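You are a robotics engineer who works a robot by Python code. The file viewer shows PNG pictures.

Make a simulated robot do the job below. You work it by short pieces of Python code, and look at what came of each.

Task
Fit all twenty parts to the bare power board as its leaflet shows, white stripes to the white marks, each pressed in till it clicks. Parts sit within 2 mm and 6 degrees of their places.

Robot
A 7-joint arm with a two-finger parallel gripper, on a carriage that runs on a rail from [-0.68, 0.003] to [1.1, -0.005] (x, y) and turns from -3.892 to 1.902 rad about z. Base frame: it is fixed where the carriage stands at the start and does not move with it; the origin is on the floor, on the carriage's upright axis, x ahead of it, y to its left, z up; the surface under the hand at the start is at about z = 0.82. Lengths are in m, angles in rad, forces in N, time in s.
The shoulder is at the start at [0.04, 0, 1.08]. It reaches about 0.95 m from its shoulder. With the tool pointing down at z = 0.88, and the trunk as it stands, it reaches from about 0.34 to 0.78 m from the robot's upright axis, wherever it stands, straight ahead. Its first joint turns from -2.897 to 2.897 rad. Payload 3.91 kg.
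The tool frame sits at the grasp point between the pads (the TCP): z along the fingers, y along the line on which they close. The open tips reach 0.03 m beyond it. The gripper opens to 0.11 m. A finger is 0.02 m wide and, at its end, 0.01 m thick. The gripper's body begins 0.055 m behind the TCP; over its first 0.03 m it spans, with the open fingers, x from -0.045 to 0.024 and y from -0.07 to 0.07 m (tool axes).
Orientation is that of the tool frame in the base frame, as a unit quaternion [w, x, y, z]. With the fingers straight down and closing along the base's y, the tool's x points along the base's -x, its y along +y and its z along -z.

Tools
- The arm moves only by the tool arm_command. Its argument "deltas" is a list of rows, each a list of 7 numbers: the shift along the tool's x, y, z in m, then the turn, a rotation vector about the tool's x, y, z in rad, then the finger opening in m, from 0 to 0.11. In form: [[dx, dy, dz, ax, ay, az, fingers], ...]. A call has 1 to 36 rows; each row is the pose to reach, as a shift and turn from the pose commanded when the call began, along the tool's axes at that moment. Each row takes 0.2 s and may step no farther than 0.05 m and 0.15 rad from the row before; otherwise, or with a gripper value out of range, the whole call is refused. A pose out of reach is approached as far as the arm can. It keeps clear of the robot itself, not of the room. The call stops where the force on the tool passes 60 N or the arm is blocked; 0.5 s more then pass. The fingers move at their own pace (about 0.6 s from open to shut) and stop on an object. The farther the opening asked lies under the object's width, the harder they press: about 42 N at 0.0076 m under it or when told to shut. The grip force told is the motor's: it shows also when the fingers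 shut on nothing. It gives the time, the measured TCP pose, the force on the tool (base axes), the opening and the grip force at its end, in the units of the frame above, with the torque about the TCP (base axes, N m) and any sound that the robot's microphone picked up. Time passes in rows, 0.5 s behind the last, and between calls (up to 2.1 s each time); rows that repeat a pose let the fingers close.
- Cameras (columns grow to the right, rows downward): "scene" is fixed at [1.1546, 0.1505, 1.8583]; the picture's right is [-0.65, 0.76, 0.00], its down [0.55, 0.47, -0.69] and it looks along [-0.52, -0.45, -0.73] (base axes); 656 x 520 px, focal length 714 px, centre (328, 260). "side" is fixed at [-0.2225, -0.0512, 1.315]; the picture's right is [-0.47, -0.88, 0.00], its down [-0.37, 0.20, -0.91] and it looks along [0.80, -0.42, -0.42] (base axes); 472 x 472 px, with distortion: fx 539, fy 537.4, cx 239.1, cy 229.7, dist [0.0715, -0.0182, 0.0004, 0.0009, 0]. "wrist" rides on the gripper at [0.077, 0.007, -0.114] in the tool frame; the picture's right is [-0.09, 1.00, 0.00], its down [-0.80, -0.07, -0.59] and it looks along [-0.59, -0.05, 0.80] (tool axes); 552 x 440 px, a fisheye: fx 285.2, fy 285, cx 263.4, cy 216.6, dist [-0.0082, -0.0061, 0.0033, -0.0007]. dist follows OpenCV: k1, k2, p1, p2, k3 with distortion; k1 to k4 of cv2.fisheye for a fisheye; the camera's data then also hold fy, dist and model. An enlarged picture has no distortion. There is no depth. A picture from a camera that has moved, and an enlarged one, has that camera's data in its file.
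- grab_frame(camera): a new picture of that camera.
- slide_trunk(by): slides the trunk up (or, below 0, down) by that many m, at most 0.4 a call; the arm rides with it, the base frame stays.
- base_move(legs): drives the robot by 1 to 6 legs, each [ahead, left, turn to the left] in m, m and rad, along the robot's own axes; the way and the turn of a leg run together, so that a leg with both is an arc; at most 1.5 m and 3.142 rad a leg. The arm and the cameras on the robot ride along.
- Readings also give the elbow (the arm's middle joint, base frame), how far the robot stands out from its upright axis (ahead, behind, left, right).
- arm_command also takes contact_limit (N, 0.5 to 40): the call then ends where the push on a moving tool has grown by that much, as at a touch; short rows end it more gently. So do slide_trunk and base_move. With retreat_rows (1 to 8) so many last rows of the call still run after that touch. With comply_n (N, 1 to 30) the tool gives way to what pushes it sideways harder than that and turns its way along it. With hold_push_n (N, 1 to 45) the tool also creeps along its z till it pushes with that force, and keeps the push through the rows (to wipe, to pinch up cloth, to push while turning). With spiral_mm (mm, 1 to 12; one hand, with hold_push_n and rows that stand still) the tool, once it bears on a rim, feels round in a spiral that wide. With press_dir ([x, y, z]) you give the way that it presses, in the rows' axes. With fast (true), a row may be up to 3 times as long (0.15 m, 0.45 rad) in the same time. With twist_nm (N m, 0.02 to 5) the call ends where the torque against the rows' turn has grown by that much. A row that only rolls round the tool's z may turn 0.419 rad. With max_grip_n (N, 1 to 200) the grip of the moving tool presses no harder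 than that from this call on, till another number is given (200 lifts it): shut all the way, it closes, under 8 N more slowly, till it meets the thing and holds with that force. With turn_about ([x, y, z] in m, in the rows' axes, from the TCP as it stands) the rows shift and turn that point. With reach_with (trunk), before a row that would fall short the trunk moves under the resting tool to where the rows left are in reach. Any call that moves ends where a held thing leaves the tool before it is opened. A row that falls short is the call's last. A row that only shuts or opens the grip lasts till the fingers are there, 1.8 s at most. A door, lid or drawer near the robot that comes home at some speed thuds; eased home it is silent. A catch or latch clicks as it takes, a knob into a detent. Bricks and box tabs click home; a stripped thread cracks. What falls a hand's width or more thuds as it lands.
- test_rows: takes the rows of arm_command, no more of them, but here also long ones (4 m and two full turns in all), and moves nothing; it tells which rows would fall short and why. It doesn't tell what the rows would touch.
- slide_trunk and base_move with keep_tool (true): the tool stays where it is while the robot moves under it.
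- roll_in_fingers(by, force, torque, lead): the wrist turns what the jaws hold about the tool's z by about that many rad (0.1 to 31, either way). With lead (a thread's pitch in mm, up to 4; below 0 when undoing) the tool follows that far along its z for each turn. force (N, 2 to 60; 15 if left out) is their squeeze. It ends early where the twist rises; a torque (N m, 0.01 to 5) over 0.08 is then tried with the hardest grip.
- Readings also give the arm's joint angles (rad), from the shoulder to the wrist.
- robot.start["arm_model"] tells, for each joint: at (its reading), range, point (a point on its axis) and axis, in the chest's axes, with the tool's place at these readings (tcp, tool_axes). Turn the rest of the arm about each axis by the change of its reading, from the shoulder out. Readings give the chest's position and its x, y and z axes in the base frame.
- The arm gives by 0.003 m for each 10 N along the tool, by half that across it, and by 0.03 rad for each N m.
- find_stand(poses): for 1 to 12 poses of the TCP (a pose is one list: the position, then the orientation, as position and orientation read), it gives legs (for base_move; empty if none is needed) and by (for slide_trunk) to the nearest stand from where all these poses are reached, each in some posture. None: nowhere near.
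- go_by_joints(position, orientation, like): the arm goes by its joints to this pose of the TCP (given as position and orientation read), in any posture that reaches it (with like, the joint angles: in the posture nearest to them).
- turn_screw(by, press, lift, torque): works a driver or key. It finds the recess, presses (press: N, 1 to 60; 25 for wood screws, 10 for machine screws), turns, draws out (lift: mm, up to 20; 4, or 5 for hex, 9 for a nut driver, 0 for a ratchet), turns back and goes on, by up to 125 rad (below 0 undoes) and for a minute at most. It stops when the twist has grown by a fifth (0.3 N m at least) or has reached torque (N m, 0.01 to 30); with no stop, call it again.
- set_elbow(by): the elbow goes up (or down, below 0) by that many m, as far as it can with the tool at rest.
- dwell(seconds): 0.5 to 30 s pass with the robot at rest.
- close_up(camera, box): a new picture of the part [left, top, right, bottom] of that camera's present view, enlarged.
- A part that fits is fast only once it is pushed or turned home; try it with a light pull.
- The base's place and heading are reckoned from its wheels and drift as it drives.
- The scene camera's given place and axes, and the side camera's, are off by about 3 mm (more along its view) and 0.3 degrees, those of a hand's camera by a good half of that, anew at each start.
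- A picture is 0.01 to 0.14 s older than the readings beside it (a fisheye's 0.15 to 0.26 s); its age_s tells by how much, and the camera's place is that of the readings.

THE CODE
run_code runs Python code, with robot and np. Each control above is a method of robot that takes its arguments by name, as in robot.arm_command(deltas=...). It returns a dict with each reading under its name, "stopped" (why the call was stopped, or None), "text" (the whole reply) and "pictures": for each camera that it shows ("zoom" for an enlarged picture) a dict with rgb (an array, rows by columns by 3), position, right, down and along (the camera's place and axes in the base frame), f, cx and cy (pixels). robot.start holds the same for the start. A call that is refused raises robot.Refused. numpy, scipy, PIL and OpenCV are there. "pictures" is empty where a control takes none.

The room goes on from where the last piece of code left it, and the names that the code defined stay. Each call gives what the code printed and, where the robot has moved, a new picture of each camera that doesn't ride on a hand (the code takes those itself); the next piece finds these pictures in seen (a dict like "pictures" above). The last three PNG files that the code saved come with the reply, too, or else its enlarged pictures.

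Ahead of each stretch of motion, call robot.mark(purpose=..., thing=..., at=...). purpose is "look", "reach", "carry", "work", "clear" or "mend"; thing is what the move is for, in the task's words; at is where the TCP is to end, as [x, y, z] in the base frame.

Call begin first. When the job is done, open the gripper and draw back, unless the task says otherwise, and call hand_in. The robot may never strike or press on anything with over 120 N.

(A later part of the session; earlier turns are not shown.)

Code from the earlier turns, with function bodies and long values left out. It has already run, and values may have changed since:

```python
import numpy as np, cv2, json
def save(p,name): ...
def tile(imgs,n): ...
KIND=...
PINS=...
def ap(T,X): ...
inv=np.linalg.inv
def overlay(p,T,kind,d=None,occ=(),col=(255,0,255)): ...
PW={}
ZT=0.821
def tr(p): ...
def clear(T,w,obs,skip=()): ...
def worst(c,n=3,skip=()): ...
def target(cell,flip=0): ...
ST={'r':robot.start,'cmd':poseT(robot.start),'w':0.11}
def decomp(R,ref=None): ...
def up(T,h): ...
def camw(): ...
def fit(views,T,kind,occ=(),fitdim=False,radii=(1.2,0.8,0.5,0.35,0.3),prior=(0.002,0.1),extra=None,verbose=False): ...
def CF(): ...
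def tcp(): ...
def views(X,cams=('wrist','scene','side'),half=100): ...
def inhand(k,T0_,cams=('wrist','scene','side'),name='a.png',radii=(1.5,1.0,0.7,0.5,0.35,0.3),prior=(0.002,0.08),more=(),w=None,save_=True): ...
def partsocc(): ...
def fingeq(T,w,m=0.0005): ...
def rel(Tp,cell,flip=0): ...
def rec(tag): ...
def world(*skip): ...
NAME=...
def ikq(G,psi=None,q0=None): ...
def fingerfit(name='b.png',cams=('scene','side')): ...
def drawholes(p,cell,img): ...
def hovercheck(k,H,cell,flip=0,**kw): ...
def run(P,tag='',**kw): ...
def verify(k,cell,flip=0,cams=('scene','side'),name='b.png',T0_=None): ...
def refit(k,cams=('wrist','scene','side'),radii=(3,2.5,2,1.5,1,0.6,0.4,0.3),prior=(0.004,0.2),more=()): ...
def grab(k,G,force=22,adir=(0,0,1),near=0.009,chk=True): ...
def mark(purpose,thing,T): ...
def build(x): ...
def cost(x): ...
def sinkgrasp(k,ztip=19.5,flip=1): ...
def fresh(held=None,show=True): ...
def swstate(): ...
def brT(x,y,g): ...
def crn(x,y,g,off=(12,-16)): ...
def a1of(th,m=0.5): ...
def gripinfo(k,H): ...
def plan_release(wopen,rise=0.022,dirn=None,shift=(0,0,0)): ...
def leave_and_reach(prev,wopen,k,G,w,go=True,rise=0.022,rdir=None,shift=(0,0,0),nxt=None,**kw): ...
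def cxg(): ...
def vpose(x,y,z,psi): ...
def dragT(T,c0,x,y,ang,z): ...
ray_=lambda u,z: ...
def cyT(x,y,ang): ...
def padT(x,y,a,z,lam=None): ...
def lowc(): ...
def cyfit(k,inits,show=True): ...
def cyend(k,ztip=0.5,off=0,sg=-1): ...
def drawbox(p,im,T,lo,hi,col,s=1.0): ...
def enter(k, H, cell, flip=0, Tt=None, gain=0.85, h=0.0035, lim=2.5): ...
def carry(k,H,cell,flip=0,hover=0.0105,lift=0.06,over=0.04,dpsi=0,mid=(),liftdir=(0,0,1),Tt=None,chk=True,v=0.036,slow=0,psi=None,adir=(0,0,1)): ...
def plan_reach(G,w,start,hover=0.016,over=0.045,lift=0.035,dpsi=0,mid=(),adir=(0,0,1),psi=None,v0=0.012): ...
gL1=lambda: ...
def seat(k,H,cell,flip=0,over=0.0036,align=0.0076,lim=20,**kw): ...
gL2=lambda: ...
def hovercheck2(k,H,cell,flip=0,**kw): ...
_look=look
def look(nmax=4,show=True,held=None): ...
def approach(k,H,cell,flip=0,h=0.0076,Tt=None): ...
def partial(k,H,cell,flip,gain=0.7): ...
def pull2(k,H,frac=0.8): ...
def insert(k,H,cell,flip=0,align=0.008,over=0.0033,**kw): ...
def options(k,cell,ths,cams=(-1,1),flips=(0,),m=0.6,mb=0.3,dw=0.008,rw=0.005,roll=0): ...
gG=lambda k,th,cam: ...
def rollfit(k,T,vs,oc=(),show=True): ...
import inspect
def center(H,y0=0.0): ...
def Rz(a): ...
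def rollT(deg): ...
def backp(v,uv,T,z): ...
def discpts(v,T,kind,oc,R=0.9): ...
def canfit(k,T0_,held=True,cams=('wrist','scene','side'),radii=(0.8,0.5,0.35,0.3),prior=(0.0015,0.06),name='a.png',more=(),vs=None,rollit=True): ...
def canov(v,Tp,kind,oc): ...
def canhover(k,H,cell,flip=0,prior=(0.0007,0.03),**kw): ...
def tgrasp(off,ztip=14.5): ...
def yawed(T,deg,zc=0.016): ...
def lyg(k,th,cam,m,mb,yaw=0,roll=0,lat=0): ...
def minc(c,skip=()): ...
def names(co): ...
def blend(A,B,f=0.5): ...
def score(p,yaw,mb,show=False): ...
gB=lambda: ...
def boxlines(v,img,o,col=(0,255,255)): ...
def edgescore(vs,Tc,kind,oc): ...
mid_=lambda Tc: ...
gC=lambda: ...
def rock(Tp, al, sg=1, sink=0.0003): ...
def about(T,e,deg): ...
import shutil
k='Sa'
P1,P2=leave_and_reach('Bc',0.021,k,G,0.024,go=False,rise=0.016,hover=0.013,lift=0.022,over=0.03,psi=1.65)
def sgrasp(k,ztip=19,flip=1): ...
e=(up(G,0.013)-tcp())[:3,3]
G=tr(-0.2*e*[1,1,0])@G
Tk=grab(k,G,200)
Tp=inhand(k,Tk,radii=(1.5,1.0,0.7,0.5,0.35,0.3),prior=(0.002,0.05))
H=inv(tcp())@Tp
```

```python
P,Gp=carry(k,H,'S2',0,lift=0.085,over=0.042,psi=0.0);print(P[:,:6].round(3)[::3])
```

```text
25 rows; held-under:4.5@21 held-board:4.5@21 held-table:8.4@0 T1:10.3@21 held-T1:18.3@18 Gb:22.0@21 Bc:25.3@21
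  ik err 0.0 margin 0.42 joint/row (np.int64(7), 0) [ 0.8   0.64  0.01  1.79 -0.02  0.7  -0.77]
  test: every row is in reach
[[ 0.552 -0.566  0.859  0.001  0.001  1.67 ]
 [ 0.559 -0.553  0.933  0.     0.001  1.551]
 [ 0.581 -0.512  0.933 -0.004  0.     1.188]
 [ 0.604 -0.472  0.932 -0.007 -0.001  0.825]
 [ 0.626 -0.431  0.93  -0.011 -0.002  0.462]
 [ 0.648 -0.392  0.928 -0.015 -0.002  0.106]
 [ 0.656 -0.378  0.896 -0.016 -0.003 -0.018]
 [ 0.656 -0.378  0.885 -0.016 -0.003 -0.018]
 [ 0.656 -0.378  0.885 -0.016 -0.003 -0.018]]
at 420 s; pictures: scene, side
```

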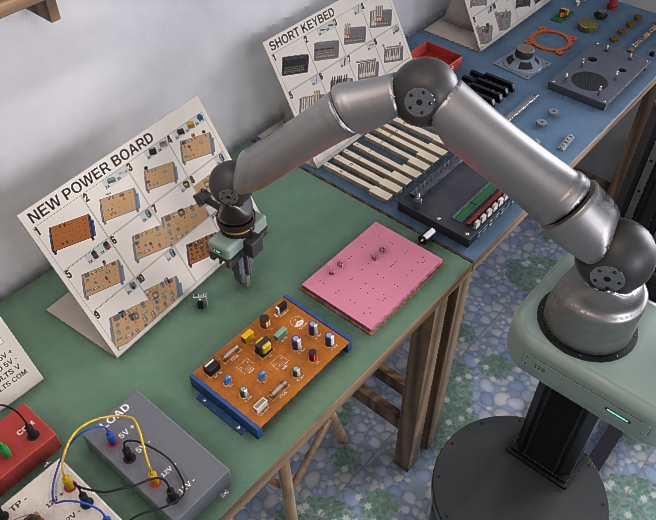

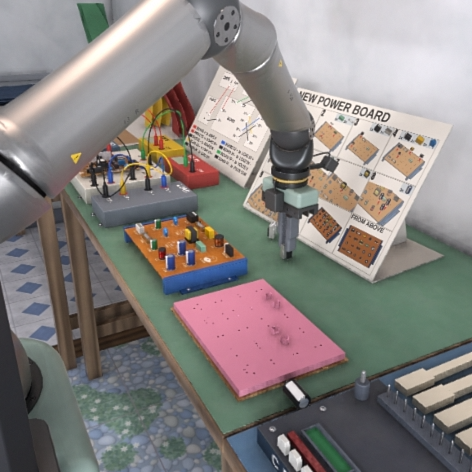

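```python
mark('carry',NAME[KIND[k]],Gp);r=run(P,'carry Sa')
H1=hovercheck(k,H,'S2',0,radii=(1.2,0.9,0.7,0.5,0.35,0.3),prior=(0.0015,0.03),more=partsocc() if False else ());gripinfo(k,H1);print(H1.round(4))
```

```text
[carry Sa] n=25 t=425.3 stop=None F=[-0.3, -0.5, 0.5] M=[-0.03, -0.01, -0.01] w=9.3 g=42.0 q=[ 0.78  0.64 -0.02  1.8   0.01  0.7  -0.79] ['mean force: [-0.14, -0.03, -0.17]']
seen-read [-0.59 -0.6   0.22 -0.27  0.33  0.17] n 2 res 0.03 sig [0.15 0.28 0.73] 
goal-seen [ 0.3  -0.18  1.74 -2.21  0.84  1.95]
fit Sa shift [ 0.32 -0.29  1.32] rot(part axes, deg) [-1.3 -0.2 -0.7] res 0.063
part in place frame: mm [ 0.07 -0.01 10.09] deg [-1.2 -0.2 -0.8]
pin tips off holes [array([ 0.04, -0.25,  4.21]), array([ 0.04, -0.  ,  4.13]), array([ 0.15, -0.17,  4.02]), array([ 0.15, -0.09,  3.99])]
finger tip corners in part frame [[-10.4, -3.2, 17.5], [9.6, -3.2, 17.5]] hand axis [-0.    0.01 -1.  ]
[[-1.      0.0014  0.0007 -0.0004]
 [ 0.0014  1.      0.006   0.0031]
 [-0.0007  0.006  -1.      0.0476]
 [ 0.      0.      0.      1.    ]]
at 425 s; pictures: scene, side, a.png
```

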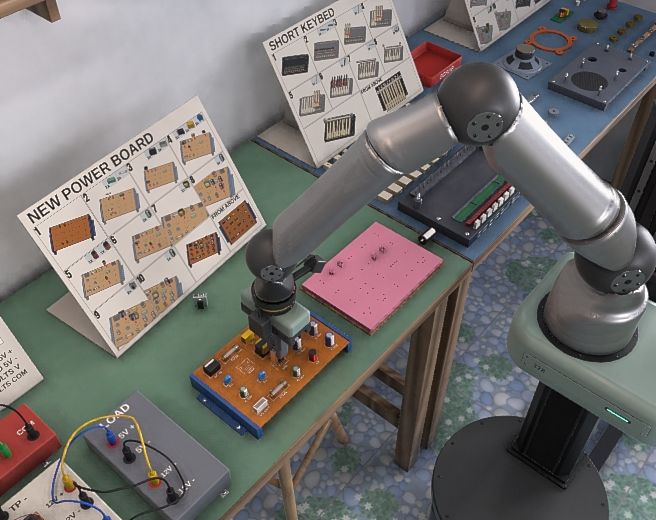

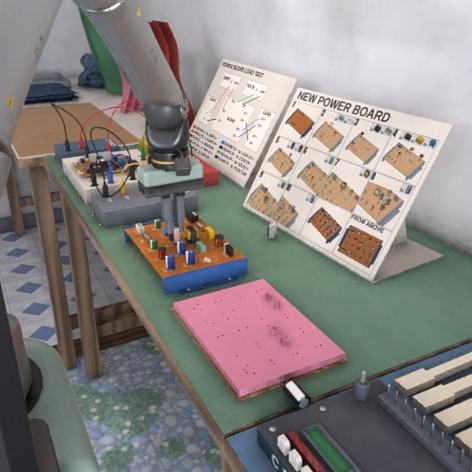

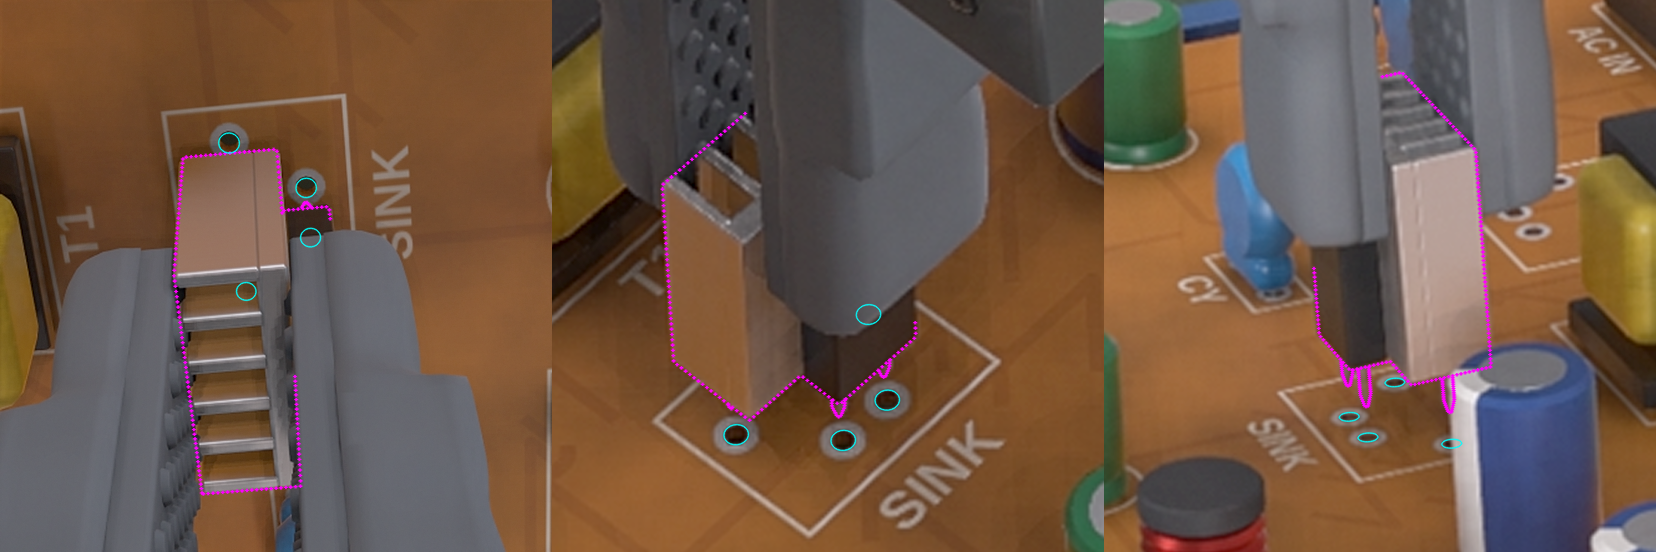

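```python
H=H1;Tt=target('S2');D=inv(Tt)@tcp()@H;D[:3,3]=0;Tt=Tt@blend(np.eye(4),D,0.4)
ok=seat(k,H,'S2',0,over=0.0048,align=0.0076,lim=22,Tt=Tt)
```

```text
[insert Sa] n=10 t=427.5 stop=None F=[-2.3, 0.4, 12.8] M=[0.13, 0.06, 0.03] w=9.3 g=41.8 q=[ 0.79  0.66 -0.02  1.79  0.01  0.69 -0.8 ] ['mean force: [-2.71, -0.32, 12.29]', 'heard: snap']
12.3 N -> ease off 4.3 mm
[ease Sa] n=4 t=428.4 stop=None F=[-0.5, 0.0, 0.2] M=[0.01, -0.02, 0.02] w=9.3 g=42.0 q=[ 0.79  0.66 -0.02  1.79  0.01  0.69 -0.8 ] []
seen-read [-0.34 -0.88  0.05 -0.23  0.13  0.32] n 2 res 0.33 sig [0.14 0.28 0.74] 
goal-seen [-0.07 -0.31 -2.46  2.97 -1.55 -0.72]
part in place frame: mm [-0.    0.17  1.93] deg [-0.6 -0.  -0.3]
SEATED
at 428 s; pictures: scene, side, a.png
```

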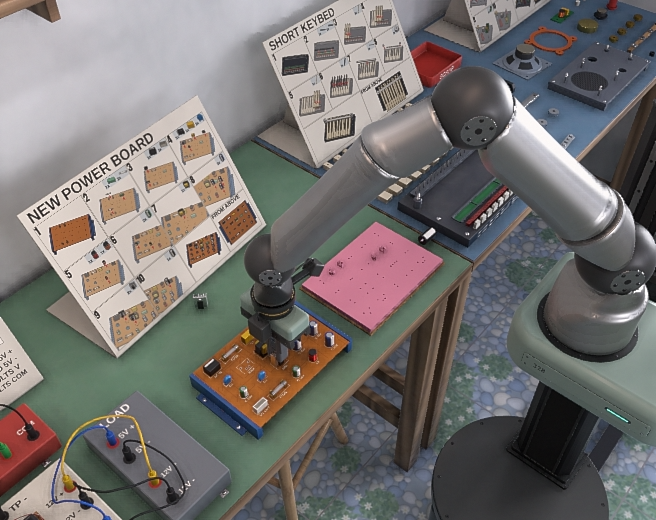

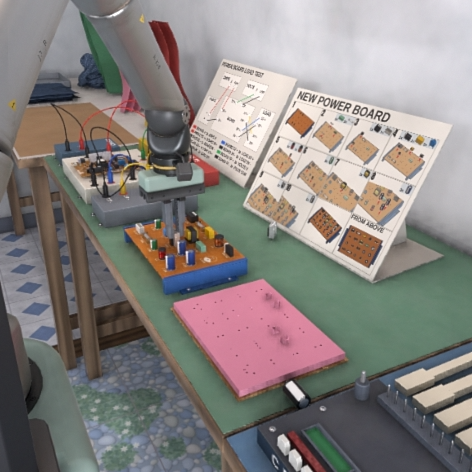

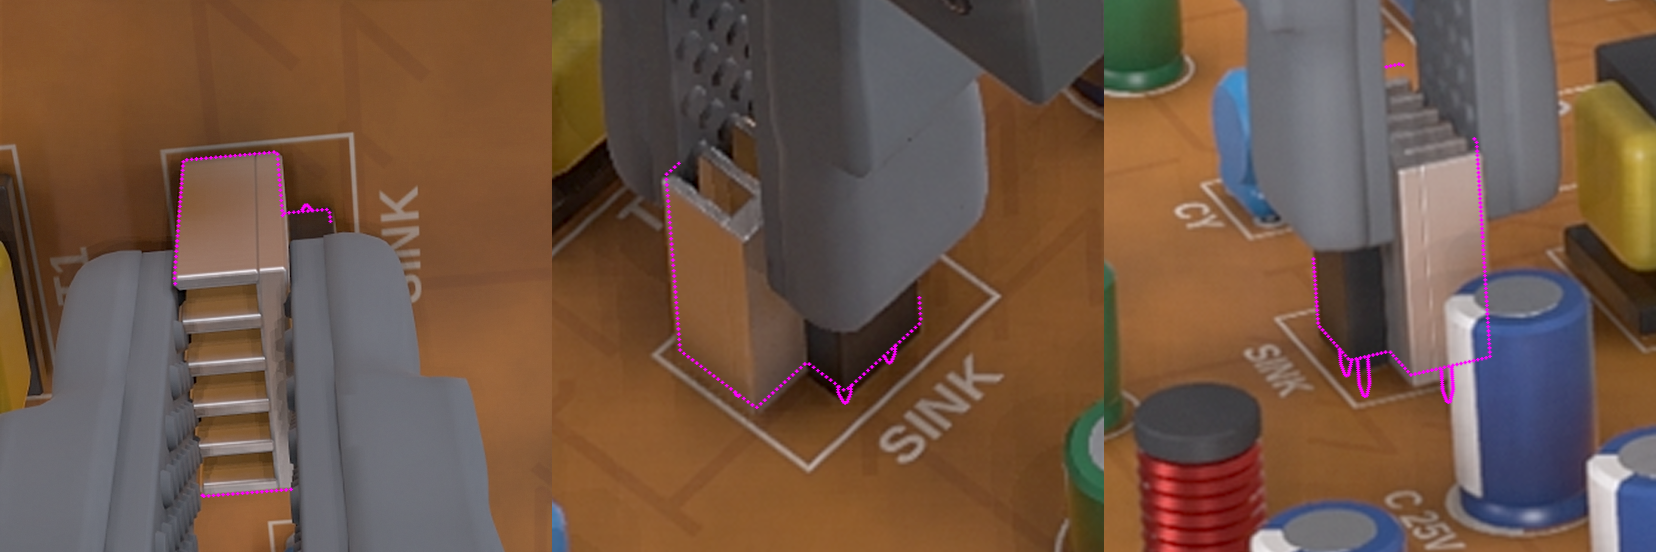

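```python
Tv,_=verify('Sa','S2',0,T0_=up(target('S2'),0.0005),name='a.png')
```

```text
part in place frame: mm [0.26 0.03 0.25] deg [ 0.2 -0.3  0.1]
at 428 s; pictures: a.png
```

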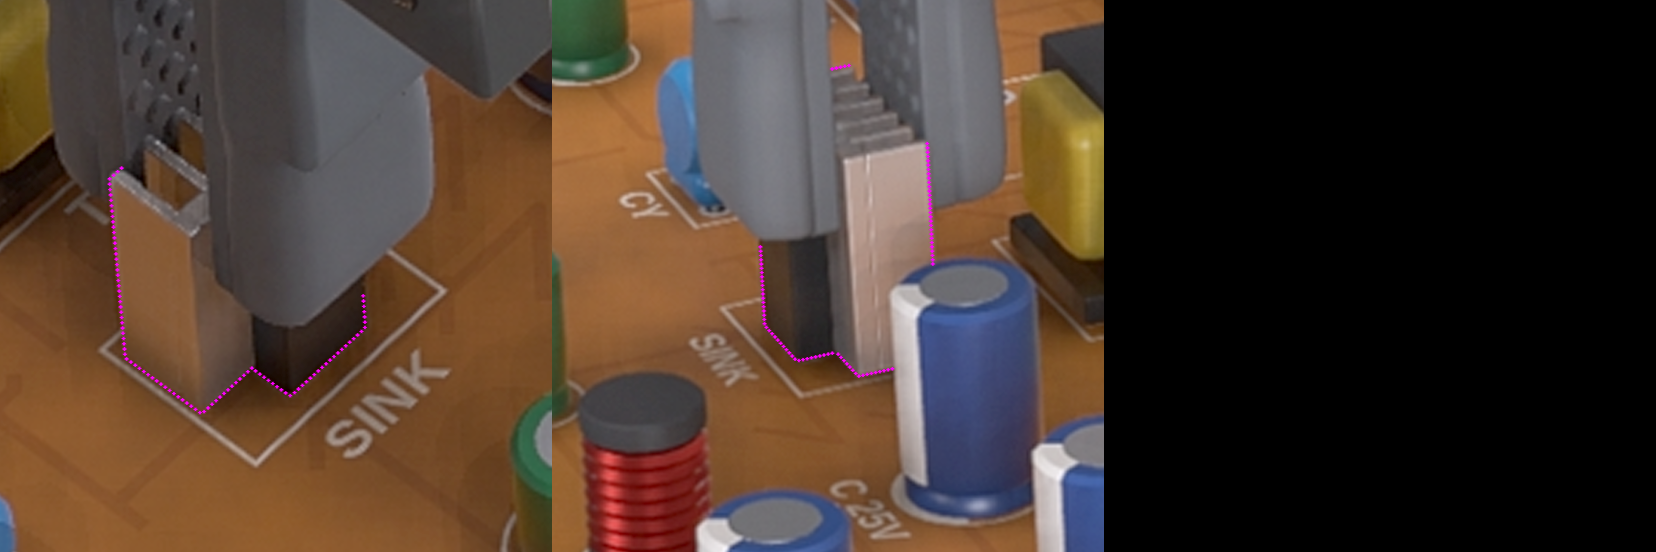

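```python
k='Sb';G=sgrasp(k,19,1)
P1,P2=leave_and_reach('Sa',0.015,k,G,0.024,go=False,rise=0.016,hover=0.013,lift=0.022,over=0.03,psi=-0.78);print(P2[:,:7].round(3)[::2])
```

```text
20 rows; T1:4.6@0 Sb:8.3@16 Gb:16.0@0 under:17.0@0 board:17.0@0 R:23.1@0 Bc:25.0@0
  ik err 0.0 margin 0.77 joint/row (np.int64(4), 0) [ 0.98  1.06 -0.11  1.01  0.11  1.07 -0.31]
  test: every row is in reach
15 rows; Sb:8.3@11 Sa:21.2@0 T1:24.7@0 leaflet:32.0@11 table:38.0@11 under:45.2@4 board:45.2@4
[[ 0.655 -0.381  0.905 -0.002 -0.001 -0.023  0.015]
 [ 0.652 -0.438  0.906 -0.001 -0.001 -0.229  0.024]
 [ 0.648 -0.502  0.901 -0.001 -0.    -0.464  0.024]
 [ 0.644 -0.563  0.896 -0.    -0.    -0.686  0.024]
 [ 0.643 -0.589  0.877  0.     0.    -0.781  0.024]
 [ 0.643 -0.589  0.866  0.     0.    -0.781  0.024]
 [ 0.643 -0.589  0.864  0.     0.    -0.781  0.024]
 [ 0.643 -0.589  0.864  0.     0.    -0.781  0.024]]
at 428 s; pictures: scene, side
```

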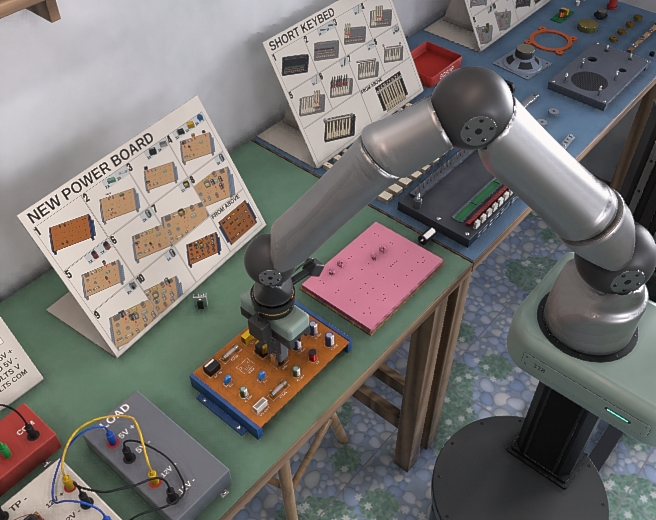

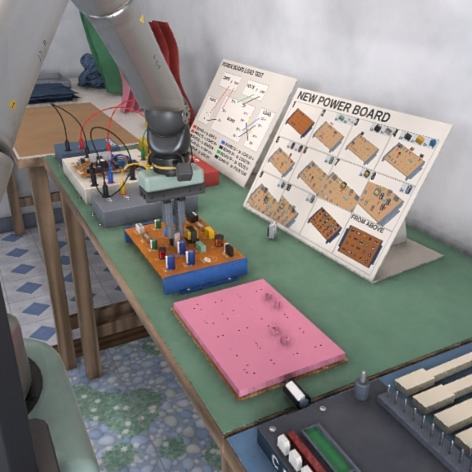

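```python
leave_and_reach('Sa',0.015,k,G,0.024,go=True,rise=0.016,hover=0.013,lift=0.022,over=0.03,psi=-0.78)
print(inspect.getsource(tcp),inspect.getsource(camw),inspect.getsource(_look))
Tf=fingerfit()
```

```text
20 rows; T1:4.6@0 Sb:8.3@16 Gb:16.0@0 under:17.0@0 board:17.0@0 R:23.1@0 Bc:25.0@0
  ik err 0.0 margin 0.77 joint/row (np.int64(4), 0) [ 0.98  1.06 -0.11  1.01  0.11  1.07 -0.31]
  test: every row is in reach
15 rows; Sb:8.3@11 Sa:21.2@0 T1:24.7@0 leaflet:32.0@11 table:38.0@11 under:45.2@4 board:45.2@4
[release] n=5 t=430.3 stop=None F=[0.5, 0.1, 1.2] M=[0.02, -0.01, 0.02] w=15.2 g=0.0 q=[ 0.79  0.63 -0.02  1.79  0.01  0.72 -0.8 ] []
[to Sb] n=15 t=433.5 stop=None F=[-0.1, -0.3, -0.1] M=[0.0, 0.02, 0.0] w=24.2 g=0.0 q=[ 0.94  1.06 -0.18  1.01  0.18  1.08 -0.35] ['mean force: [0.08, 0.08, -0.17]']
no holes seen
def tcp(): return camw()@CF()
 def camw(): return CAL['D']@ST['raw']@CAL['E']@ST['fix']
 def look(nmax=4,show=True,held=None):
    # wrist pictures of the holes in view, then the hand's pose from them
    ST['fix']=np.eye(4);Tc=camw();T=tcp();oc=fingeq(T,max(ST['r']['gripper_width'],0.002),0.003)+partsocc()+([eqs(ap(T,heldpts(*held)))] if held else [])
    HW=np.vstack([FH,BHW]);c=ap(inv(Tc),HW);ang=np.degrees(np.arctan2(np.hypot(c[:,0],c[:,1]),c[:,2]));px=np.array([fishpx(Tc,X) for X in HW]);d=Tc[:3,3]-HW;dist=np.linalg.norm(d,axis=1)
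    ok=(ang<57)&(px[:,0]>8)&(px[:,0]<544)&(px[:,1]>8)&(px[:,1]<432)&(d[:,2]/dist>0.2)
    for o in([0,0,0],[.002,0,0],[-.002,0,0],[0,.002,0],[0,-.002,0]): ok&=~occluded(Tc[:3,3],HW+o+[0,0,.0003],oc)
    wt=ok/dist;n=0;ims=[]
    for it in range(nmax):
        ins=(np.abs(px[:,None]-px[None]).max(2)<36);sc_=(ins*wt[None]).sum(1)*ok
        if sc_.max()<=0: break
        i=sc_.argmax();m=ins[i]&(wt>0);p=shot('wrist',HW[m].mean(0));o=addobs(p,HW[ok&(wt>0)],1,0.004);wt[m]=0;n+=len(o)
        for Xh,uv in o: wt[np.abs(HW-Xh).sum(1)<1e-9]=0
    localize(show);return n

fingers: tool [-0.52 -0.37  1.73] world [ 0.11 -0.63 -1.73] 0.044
at 434 s; pictures: scene, side, a.png, b.png
```

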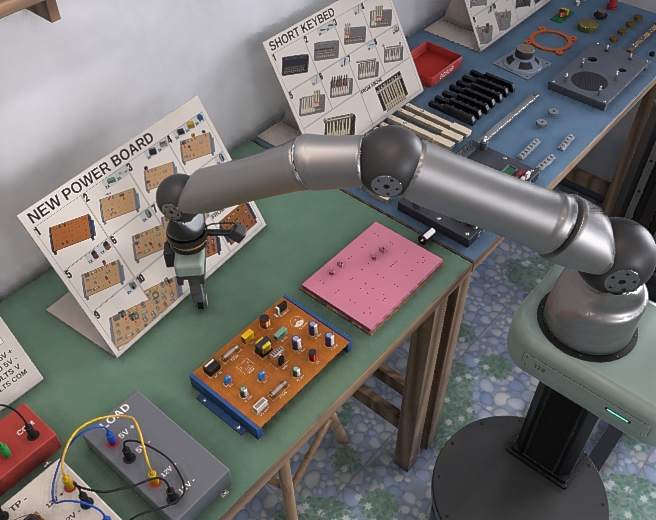

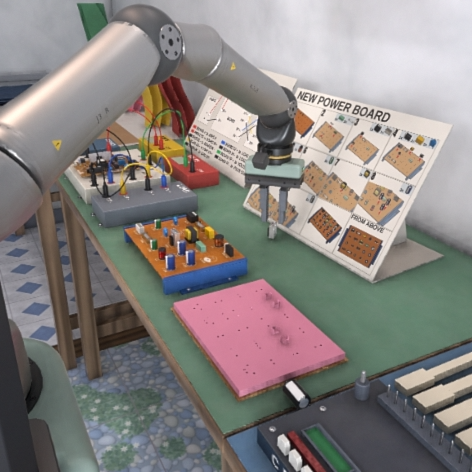

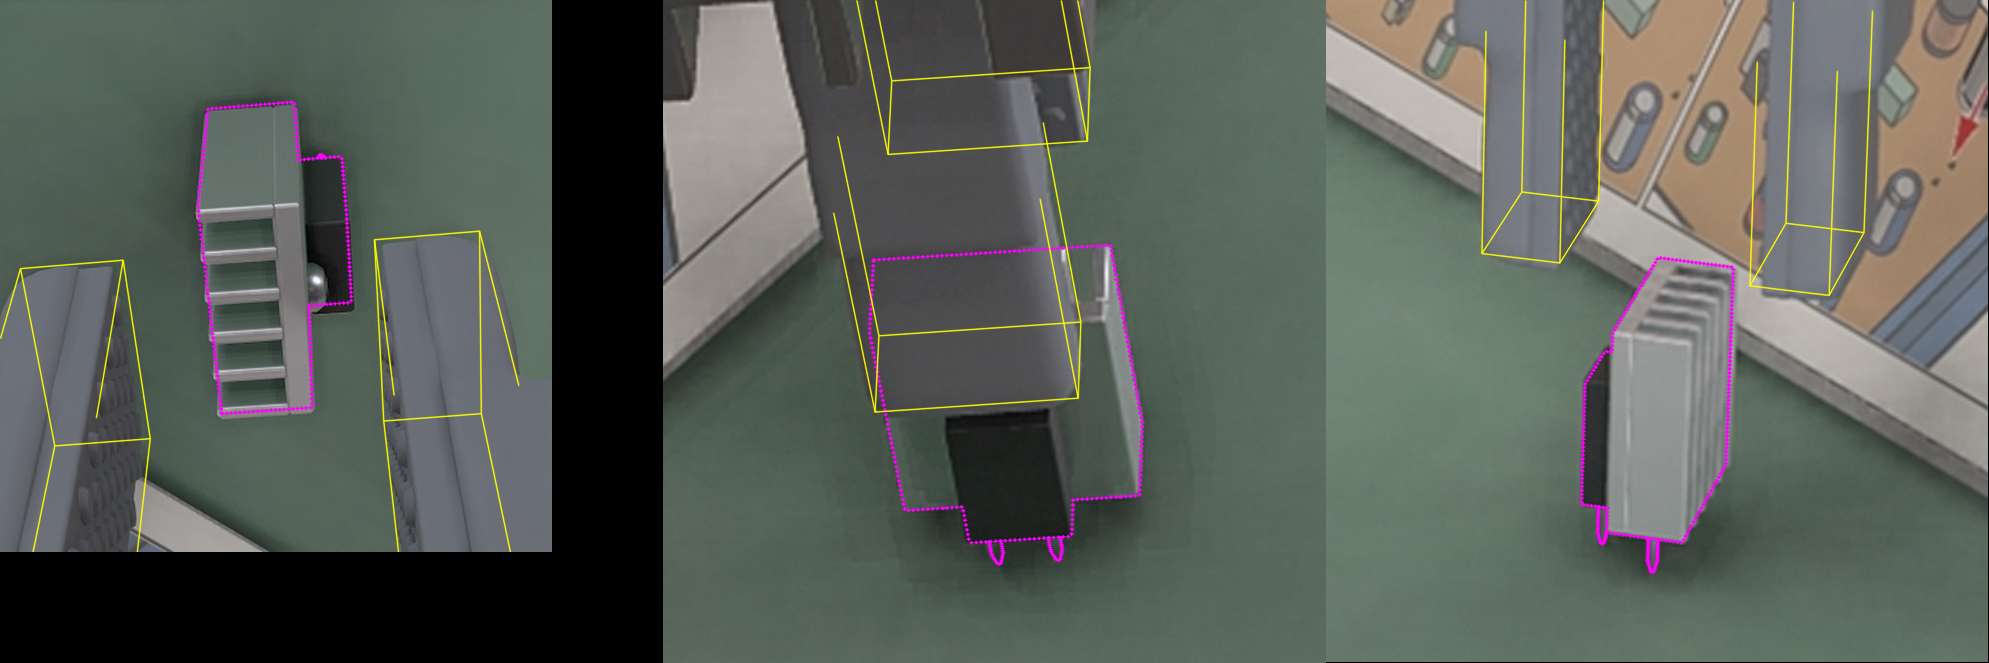

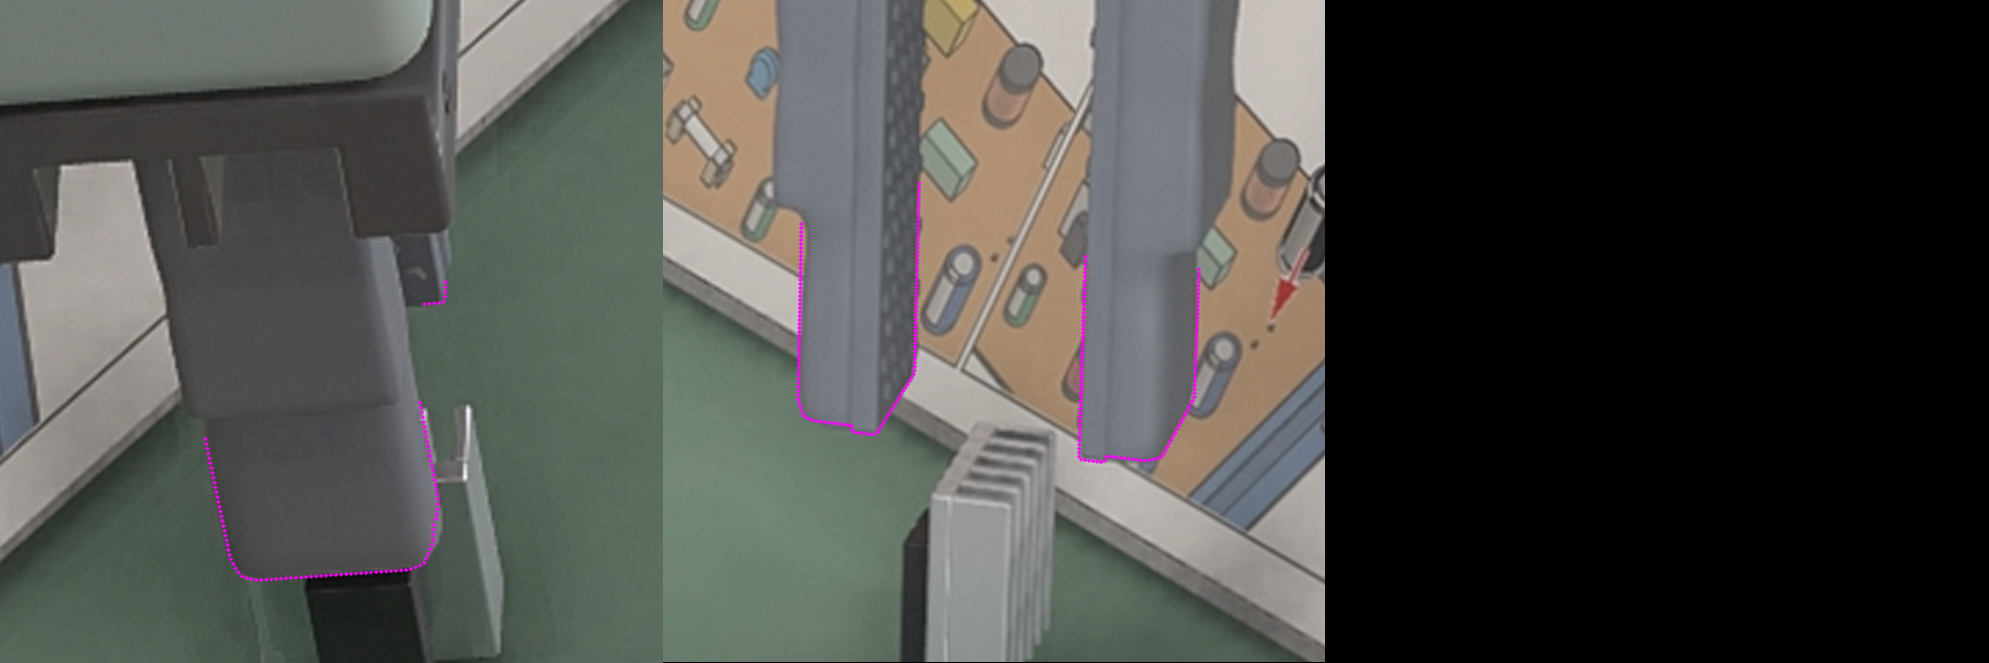

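```python
def usefingers(name=None,gain=1.0):
    Tf=fingerfit(name or 'c.png');Tf=blend(tcp(),Tf,gain);ST['fix']=ST['fix']@inv(camw())@Tf@inv(CF());return Tf
ST['fix']=ST['fix']@inv(camw())@Tf@inv(CF())
G=sgrasp(k);e=(up(G,0.013)-tcp())[:3,3];print(e*1000);G=tr(-0.25*e*[1,1,0])@G
Tk=grab(k,G,200);usefingers();Tp=inhand(k,Tk,radii=(1.0,0.7,0.5,0.35,0.3),prior=(0.002,0.05));H=inv(tcp())@Tp;gripinfo(k,H);print(H.round(4))
P,Gp=carry(k,H,'S1',0,lift=0.08,over=0.04,psi=0.0);print(P[:,:6].round(3)[::3])
```

```text
[ 0.0321  0.2892 -1.8786]
5 rows; table:25.0@3 leaflet:25.5@3 board:91.3@3 under:91.3@3 board*:98.8@3 table*:110.0@3 wall*:253.4@0
[grip Sb] n=6 t=435.3 stop=None F=[0.4, 0.4, 0.1] M=[0.03, -0.02, -0.02] w=9.5 g=41.3 q=[ 0.94  1.08 -0.18  1.02  0.19  1.04 -0.35] ['mean force: [0.04, 0.26, 0.5]']
no holes seen
fingers: tool [ 0.49 -0.79  1.44] world [-0.9  -0.22 -1.44] 0.047
fit Sb shift [-0.6  -0.68 -0.06] rot(part axes, deg) [-1.   0.1 -0. ] res 0.071
finger tip corners in part frame [[-9.9, -3.4, 18.0], [10.1, -3.5, 18.1]] hand axis [ 0.01  0.01 -1.  ]
[[-1.      0.0042 -0.0072  0.0002]
 [ 0.0041  0.9999  0.0103  0.0033]
 [ 0.0073  0.0103 -0.9999  0.0481]
 [ 0.      0.      0.      1.    ]]
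17 rows; held-under:4.5@13 held-board:4.5@13 held-table:8.8@0 held-T1:17.1@10 T1:19.3@13 clip:22.0@13 Fa:24.9@13
  ik err 0.0 margin 0.88 joint/row (np.int64(6), 2) [ 0.82  0.76  0.02  1.55 -0.    0.83 -0.8 ]
  test: every row is in reach
[[ 0.642 -0.59   0.859 -0.007 -0.004 -0.786]
 [ 0.652 -0.559  0.929 -0.004 -0.004 -0.649]
 [ 0.679 -0.476  0.926  0.004 -0.006 -0.277]
 [ 0.699 -0.417  0.909  0.01  -0.007 -0.01 ]
 [ 0.699 -0.417  0.886  0.01  -0.007 -0.009]
 [ 0.699 -0.417  0.884  0.01  -0.007 -0.009]]
at 435 s; pictures: scene, side, c.png, a.png
```

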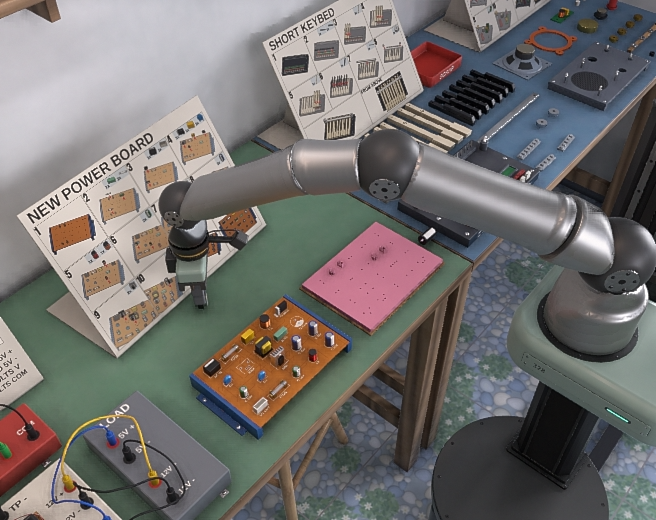

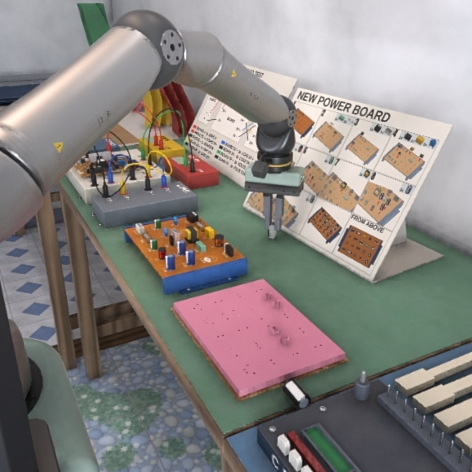

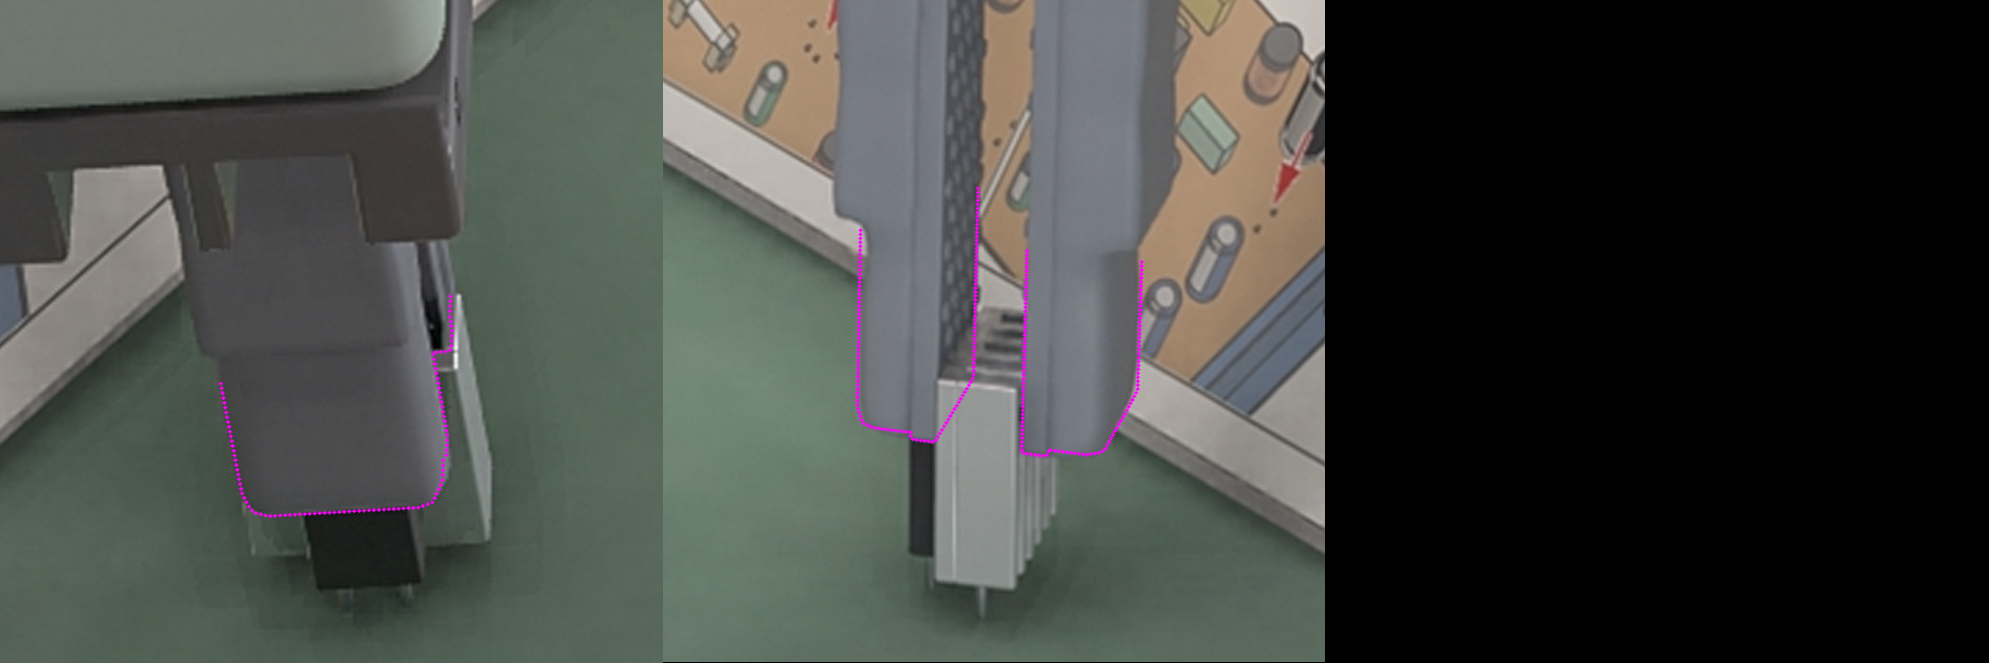

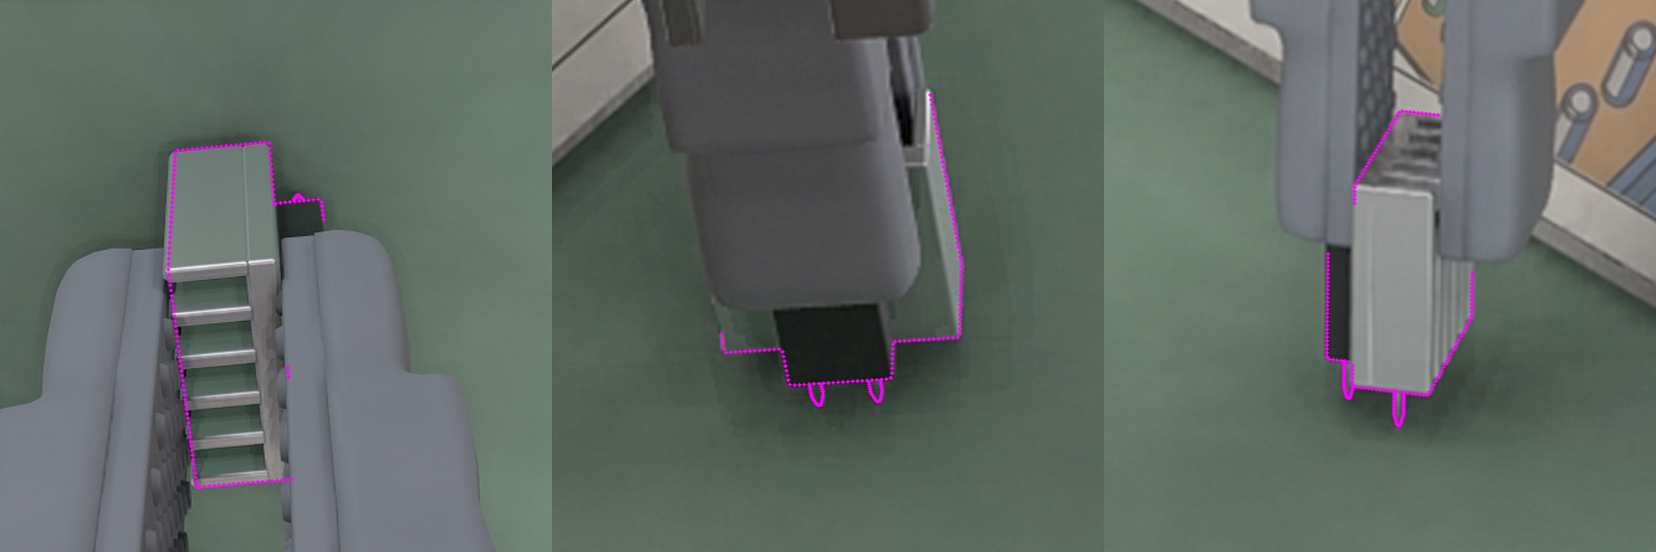

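```python
mark('carry',NAME[KIND[k]],Gp);r=run(P,'carry Sb')
look(held=(k,H));rec('hover S1');rel(tcp()@H,'S1')
Tp=inhand(k,tcp()@H,save_=False,radii=(1.2,0.9,0.7,0.5,0.35,0.3),prior=(0.0015,0.03),more=partsocc());H1=inv(tcp())@Tp;D=rel(Tp,'S1');gripinfo(k,H1)
print('pin tips off holes',[((ap(D,(x/1000,y/1000,-0.006))-(x/1000,y/1000,0))*1000).round(2) for x,y in PINS['S']])
save(tile([drawholes(v,'S1',overlay(v,Tp,'S',None,ST['oc'])) for v in ST['vs']],3),'a.png')
```

```text
[carry Sb] n=17 t=438.7 stop=None F=[1.3, -0.1, 0.1] M=[-0.02, -0.01, -0.03] w=9.2 g=41.8 q=[ 0.79  0.76 -0.02  1.54  0.03  0.85 -0.81] ['mean force: [-0.29, -0.13, -0.15]']
no holes seen
part in place frame: mm [ 0.62  0.03 13.19] deg [ 0.2  0.5 -0.3]
fit Sb shift [ 0.25  0.48 -1.18] rot(part axes, deg) [ 1.1 -1.2  1.9] res 0.048
part in place frame: mm [ 0.86  0.51 12.01] deg [ 1.3 -0.8  1.6]
finger tip corners in part frame [[-9.9, -3.2, 19.4], [10.1, -4.0, 19.2]] hand axis [-0.01 -0.01 -1.  ]
pin tips off holes [array([1.05, 0.89, 6.05]), array([1.06, 0.41, 5.79]), array([0.83, 0.73, 6.15]), array([0.84, 0.56, 6.06])]
at 439 s; pictures: scene, side, a.png
```

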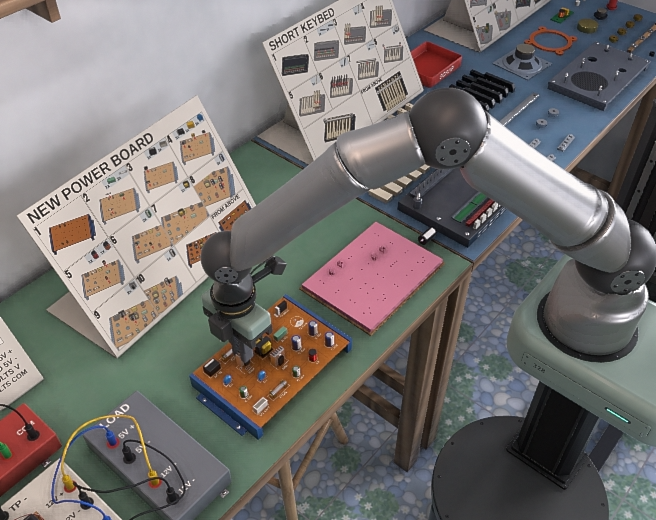

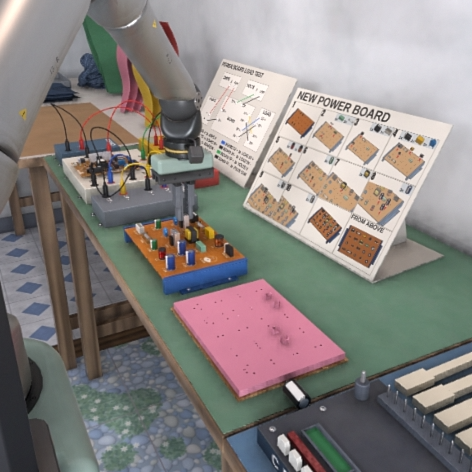

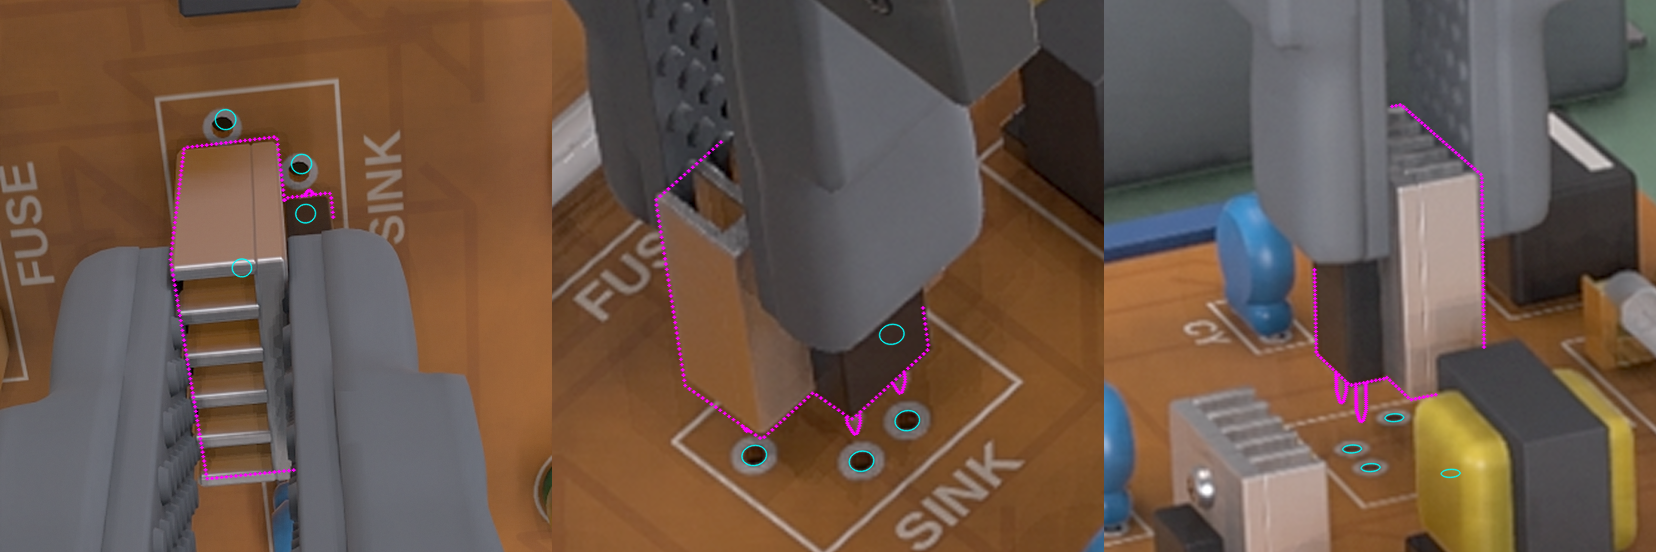

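```python
def viapart(k,H,cell,flip=0,radii=(1.2,0.9,0.7,0.5,0.35,0.3)):
    Tp=inhand(k,tcp()@H,cams=('scene','side'),save_=False,radii=radii,prior=(0.002,0.006),more=partsocc())
    Tn=Tp@inv(H);ST['fix']=ST['fix']@inv(camw())@Tn@inv(CF());D=rel(Tp,cell,flip)
    print('pin tips off holes',[((ap(D,(x/1000,y/1000,-0.006))-(x/1000,y/1000,0))*1000).round(2) for x,y in PINS[KIND[k]]])
    vs=views(ap(Tp,(0,0,0.008)));save(tile([drawholes(v,cell,overlay(v,Tp,KIND[k],None,ST['oc'])) for v in vs],3),'a.png')
Hs=H.copy()
# in-hand pose from the wrist picture alone, pads taken as square
Hsq=H.copy();Hsq[:3,:3]=np.diag([-1,1,-1.])
v=views(ap(tcp()@H,(0,0,0.01)),('wrist',));Tw,_,e=fit(v,tcp()@Hsq,'S',fingeq(tcp(),0.0102,0.0006),radii=(0.7,0.5,0.35,0.3),prior=(0.0004,0.004));H=inv(tcp())@Tw;print(H.round(4),e)
viapart(k,H,'S1')
```

```text
[[-1.      0.0031 -0.0018  0.0002]
 [ 0.0031  1.      0.0006  0.0034]
 [ 0.0018  0.0006 -1.      0.0479]
 [ 0.      0.      0.      1.    ]] 0.054038212056057223
fit Sb shift [-0.02  0.42 -1.52] rot(part axes, deg) [ 0.2 -0.2  0.1] res 0.051
part in place frame: mm [ 0.65  0.51 11.89] deg [ 1.  -0.1 -0.3]
pin tips off holes [array([0.64, 0.56, 5.84]), array([0.64, 0.66, 5.81]), array([0.68, 0.59, 5.97]), array([0.68, 0.63, 5.96])]
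at 439 s; pictures: a.png
```

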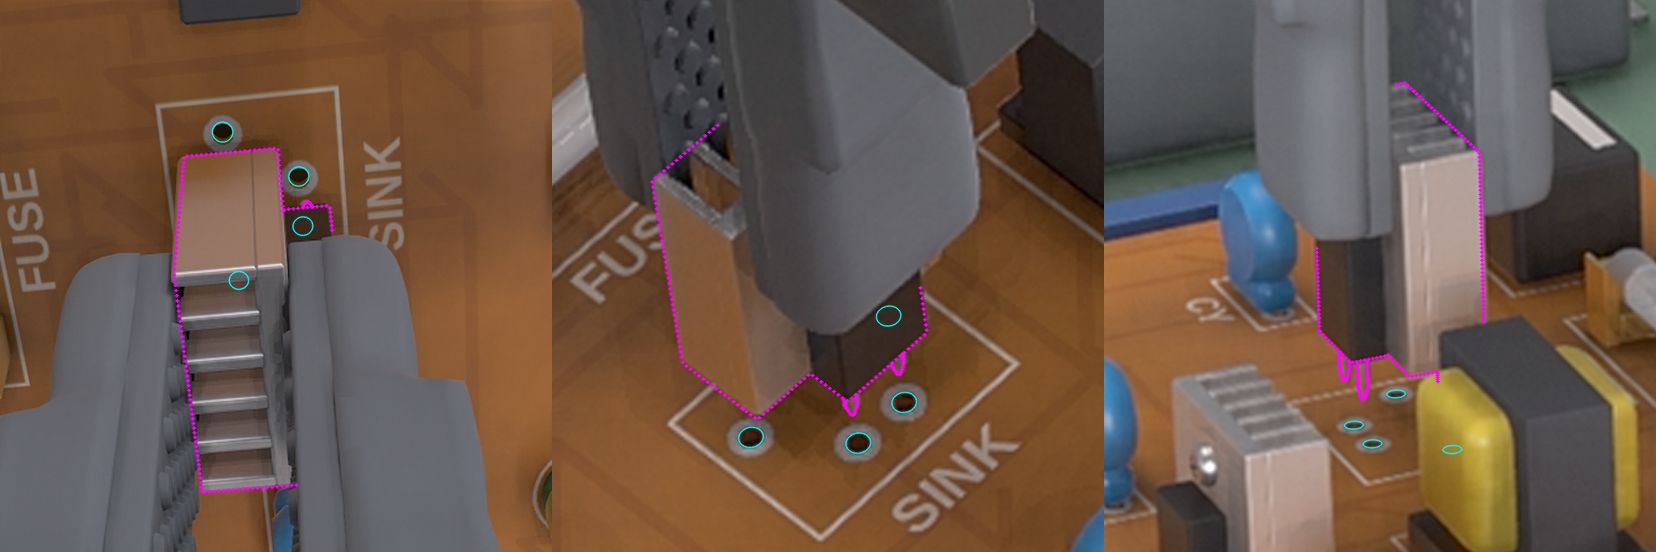

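```python
Tt=partial(k,H,'S1',0,0.75);D=inv(target('S1'))@tcp()@H;D[:3,3]=0;Tt=Tt@blend(np.eye(4),D,0.4)
ok=seat(k,H,'S1',0,over=0.0048,align=0.0078,lim=20,Tt=Tt)
Tv,_=verify('Sb','S1',0,T0_=up(target('S1'),0.0005),name='b.png')
```

```text
[insert Sb] n=10 t=440.9 stop=None F=[-3.1, 3.6, 14.6] M=[0.23, 0.11, 0.03] w=9.2 g=41.6 q=[ 0.79  0.78 -0.01  1.55  0.03  0.82 -0.82] ['mean force: [-3.14, 3.02, 13.86]', 'heard: snap']
13.9 N -> ease off 4.6 mm
[ease Sb] n=4 t=441.8 stop=None F=[0.1, -1.3, 2.9] M=[0.06, -0.02, 0.03] w=9.2 g=41.3 q=[ 0.79  0.78 -0.01  1.55  0.02  0.82 -0.82] []
no holes seen
part in place frame: mm [ 0.89 -0.24  1.04] deg [ 0.5 -0.2  0.1]
SEATED
part in place frame: mm [0.22 0.02 0.23] deg [ 0.9 -0.6  0.5]
at 442 s; pictures: scene, side, a.png, b.png
```

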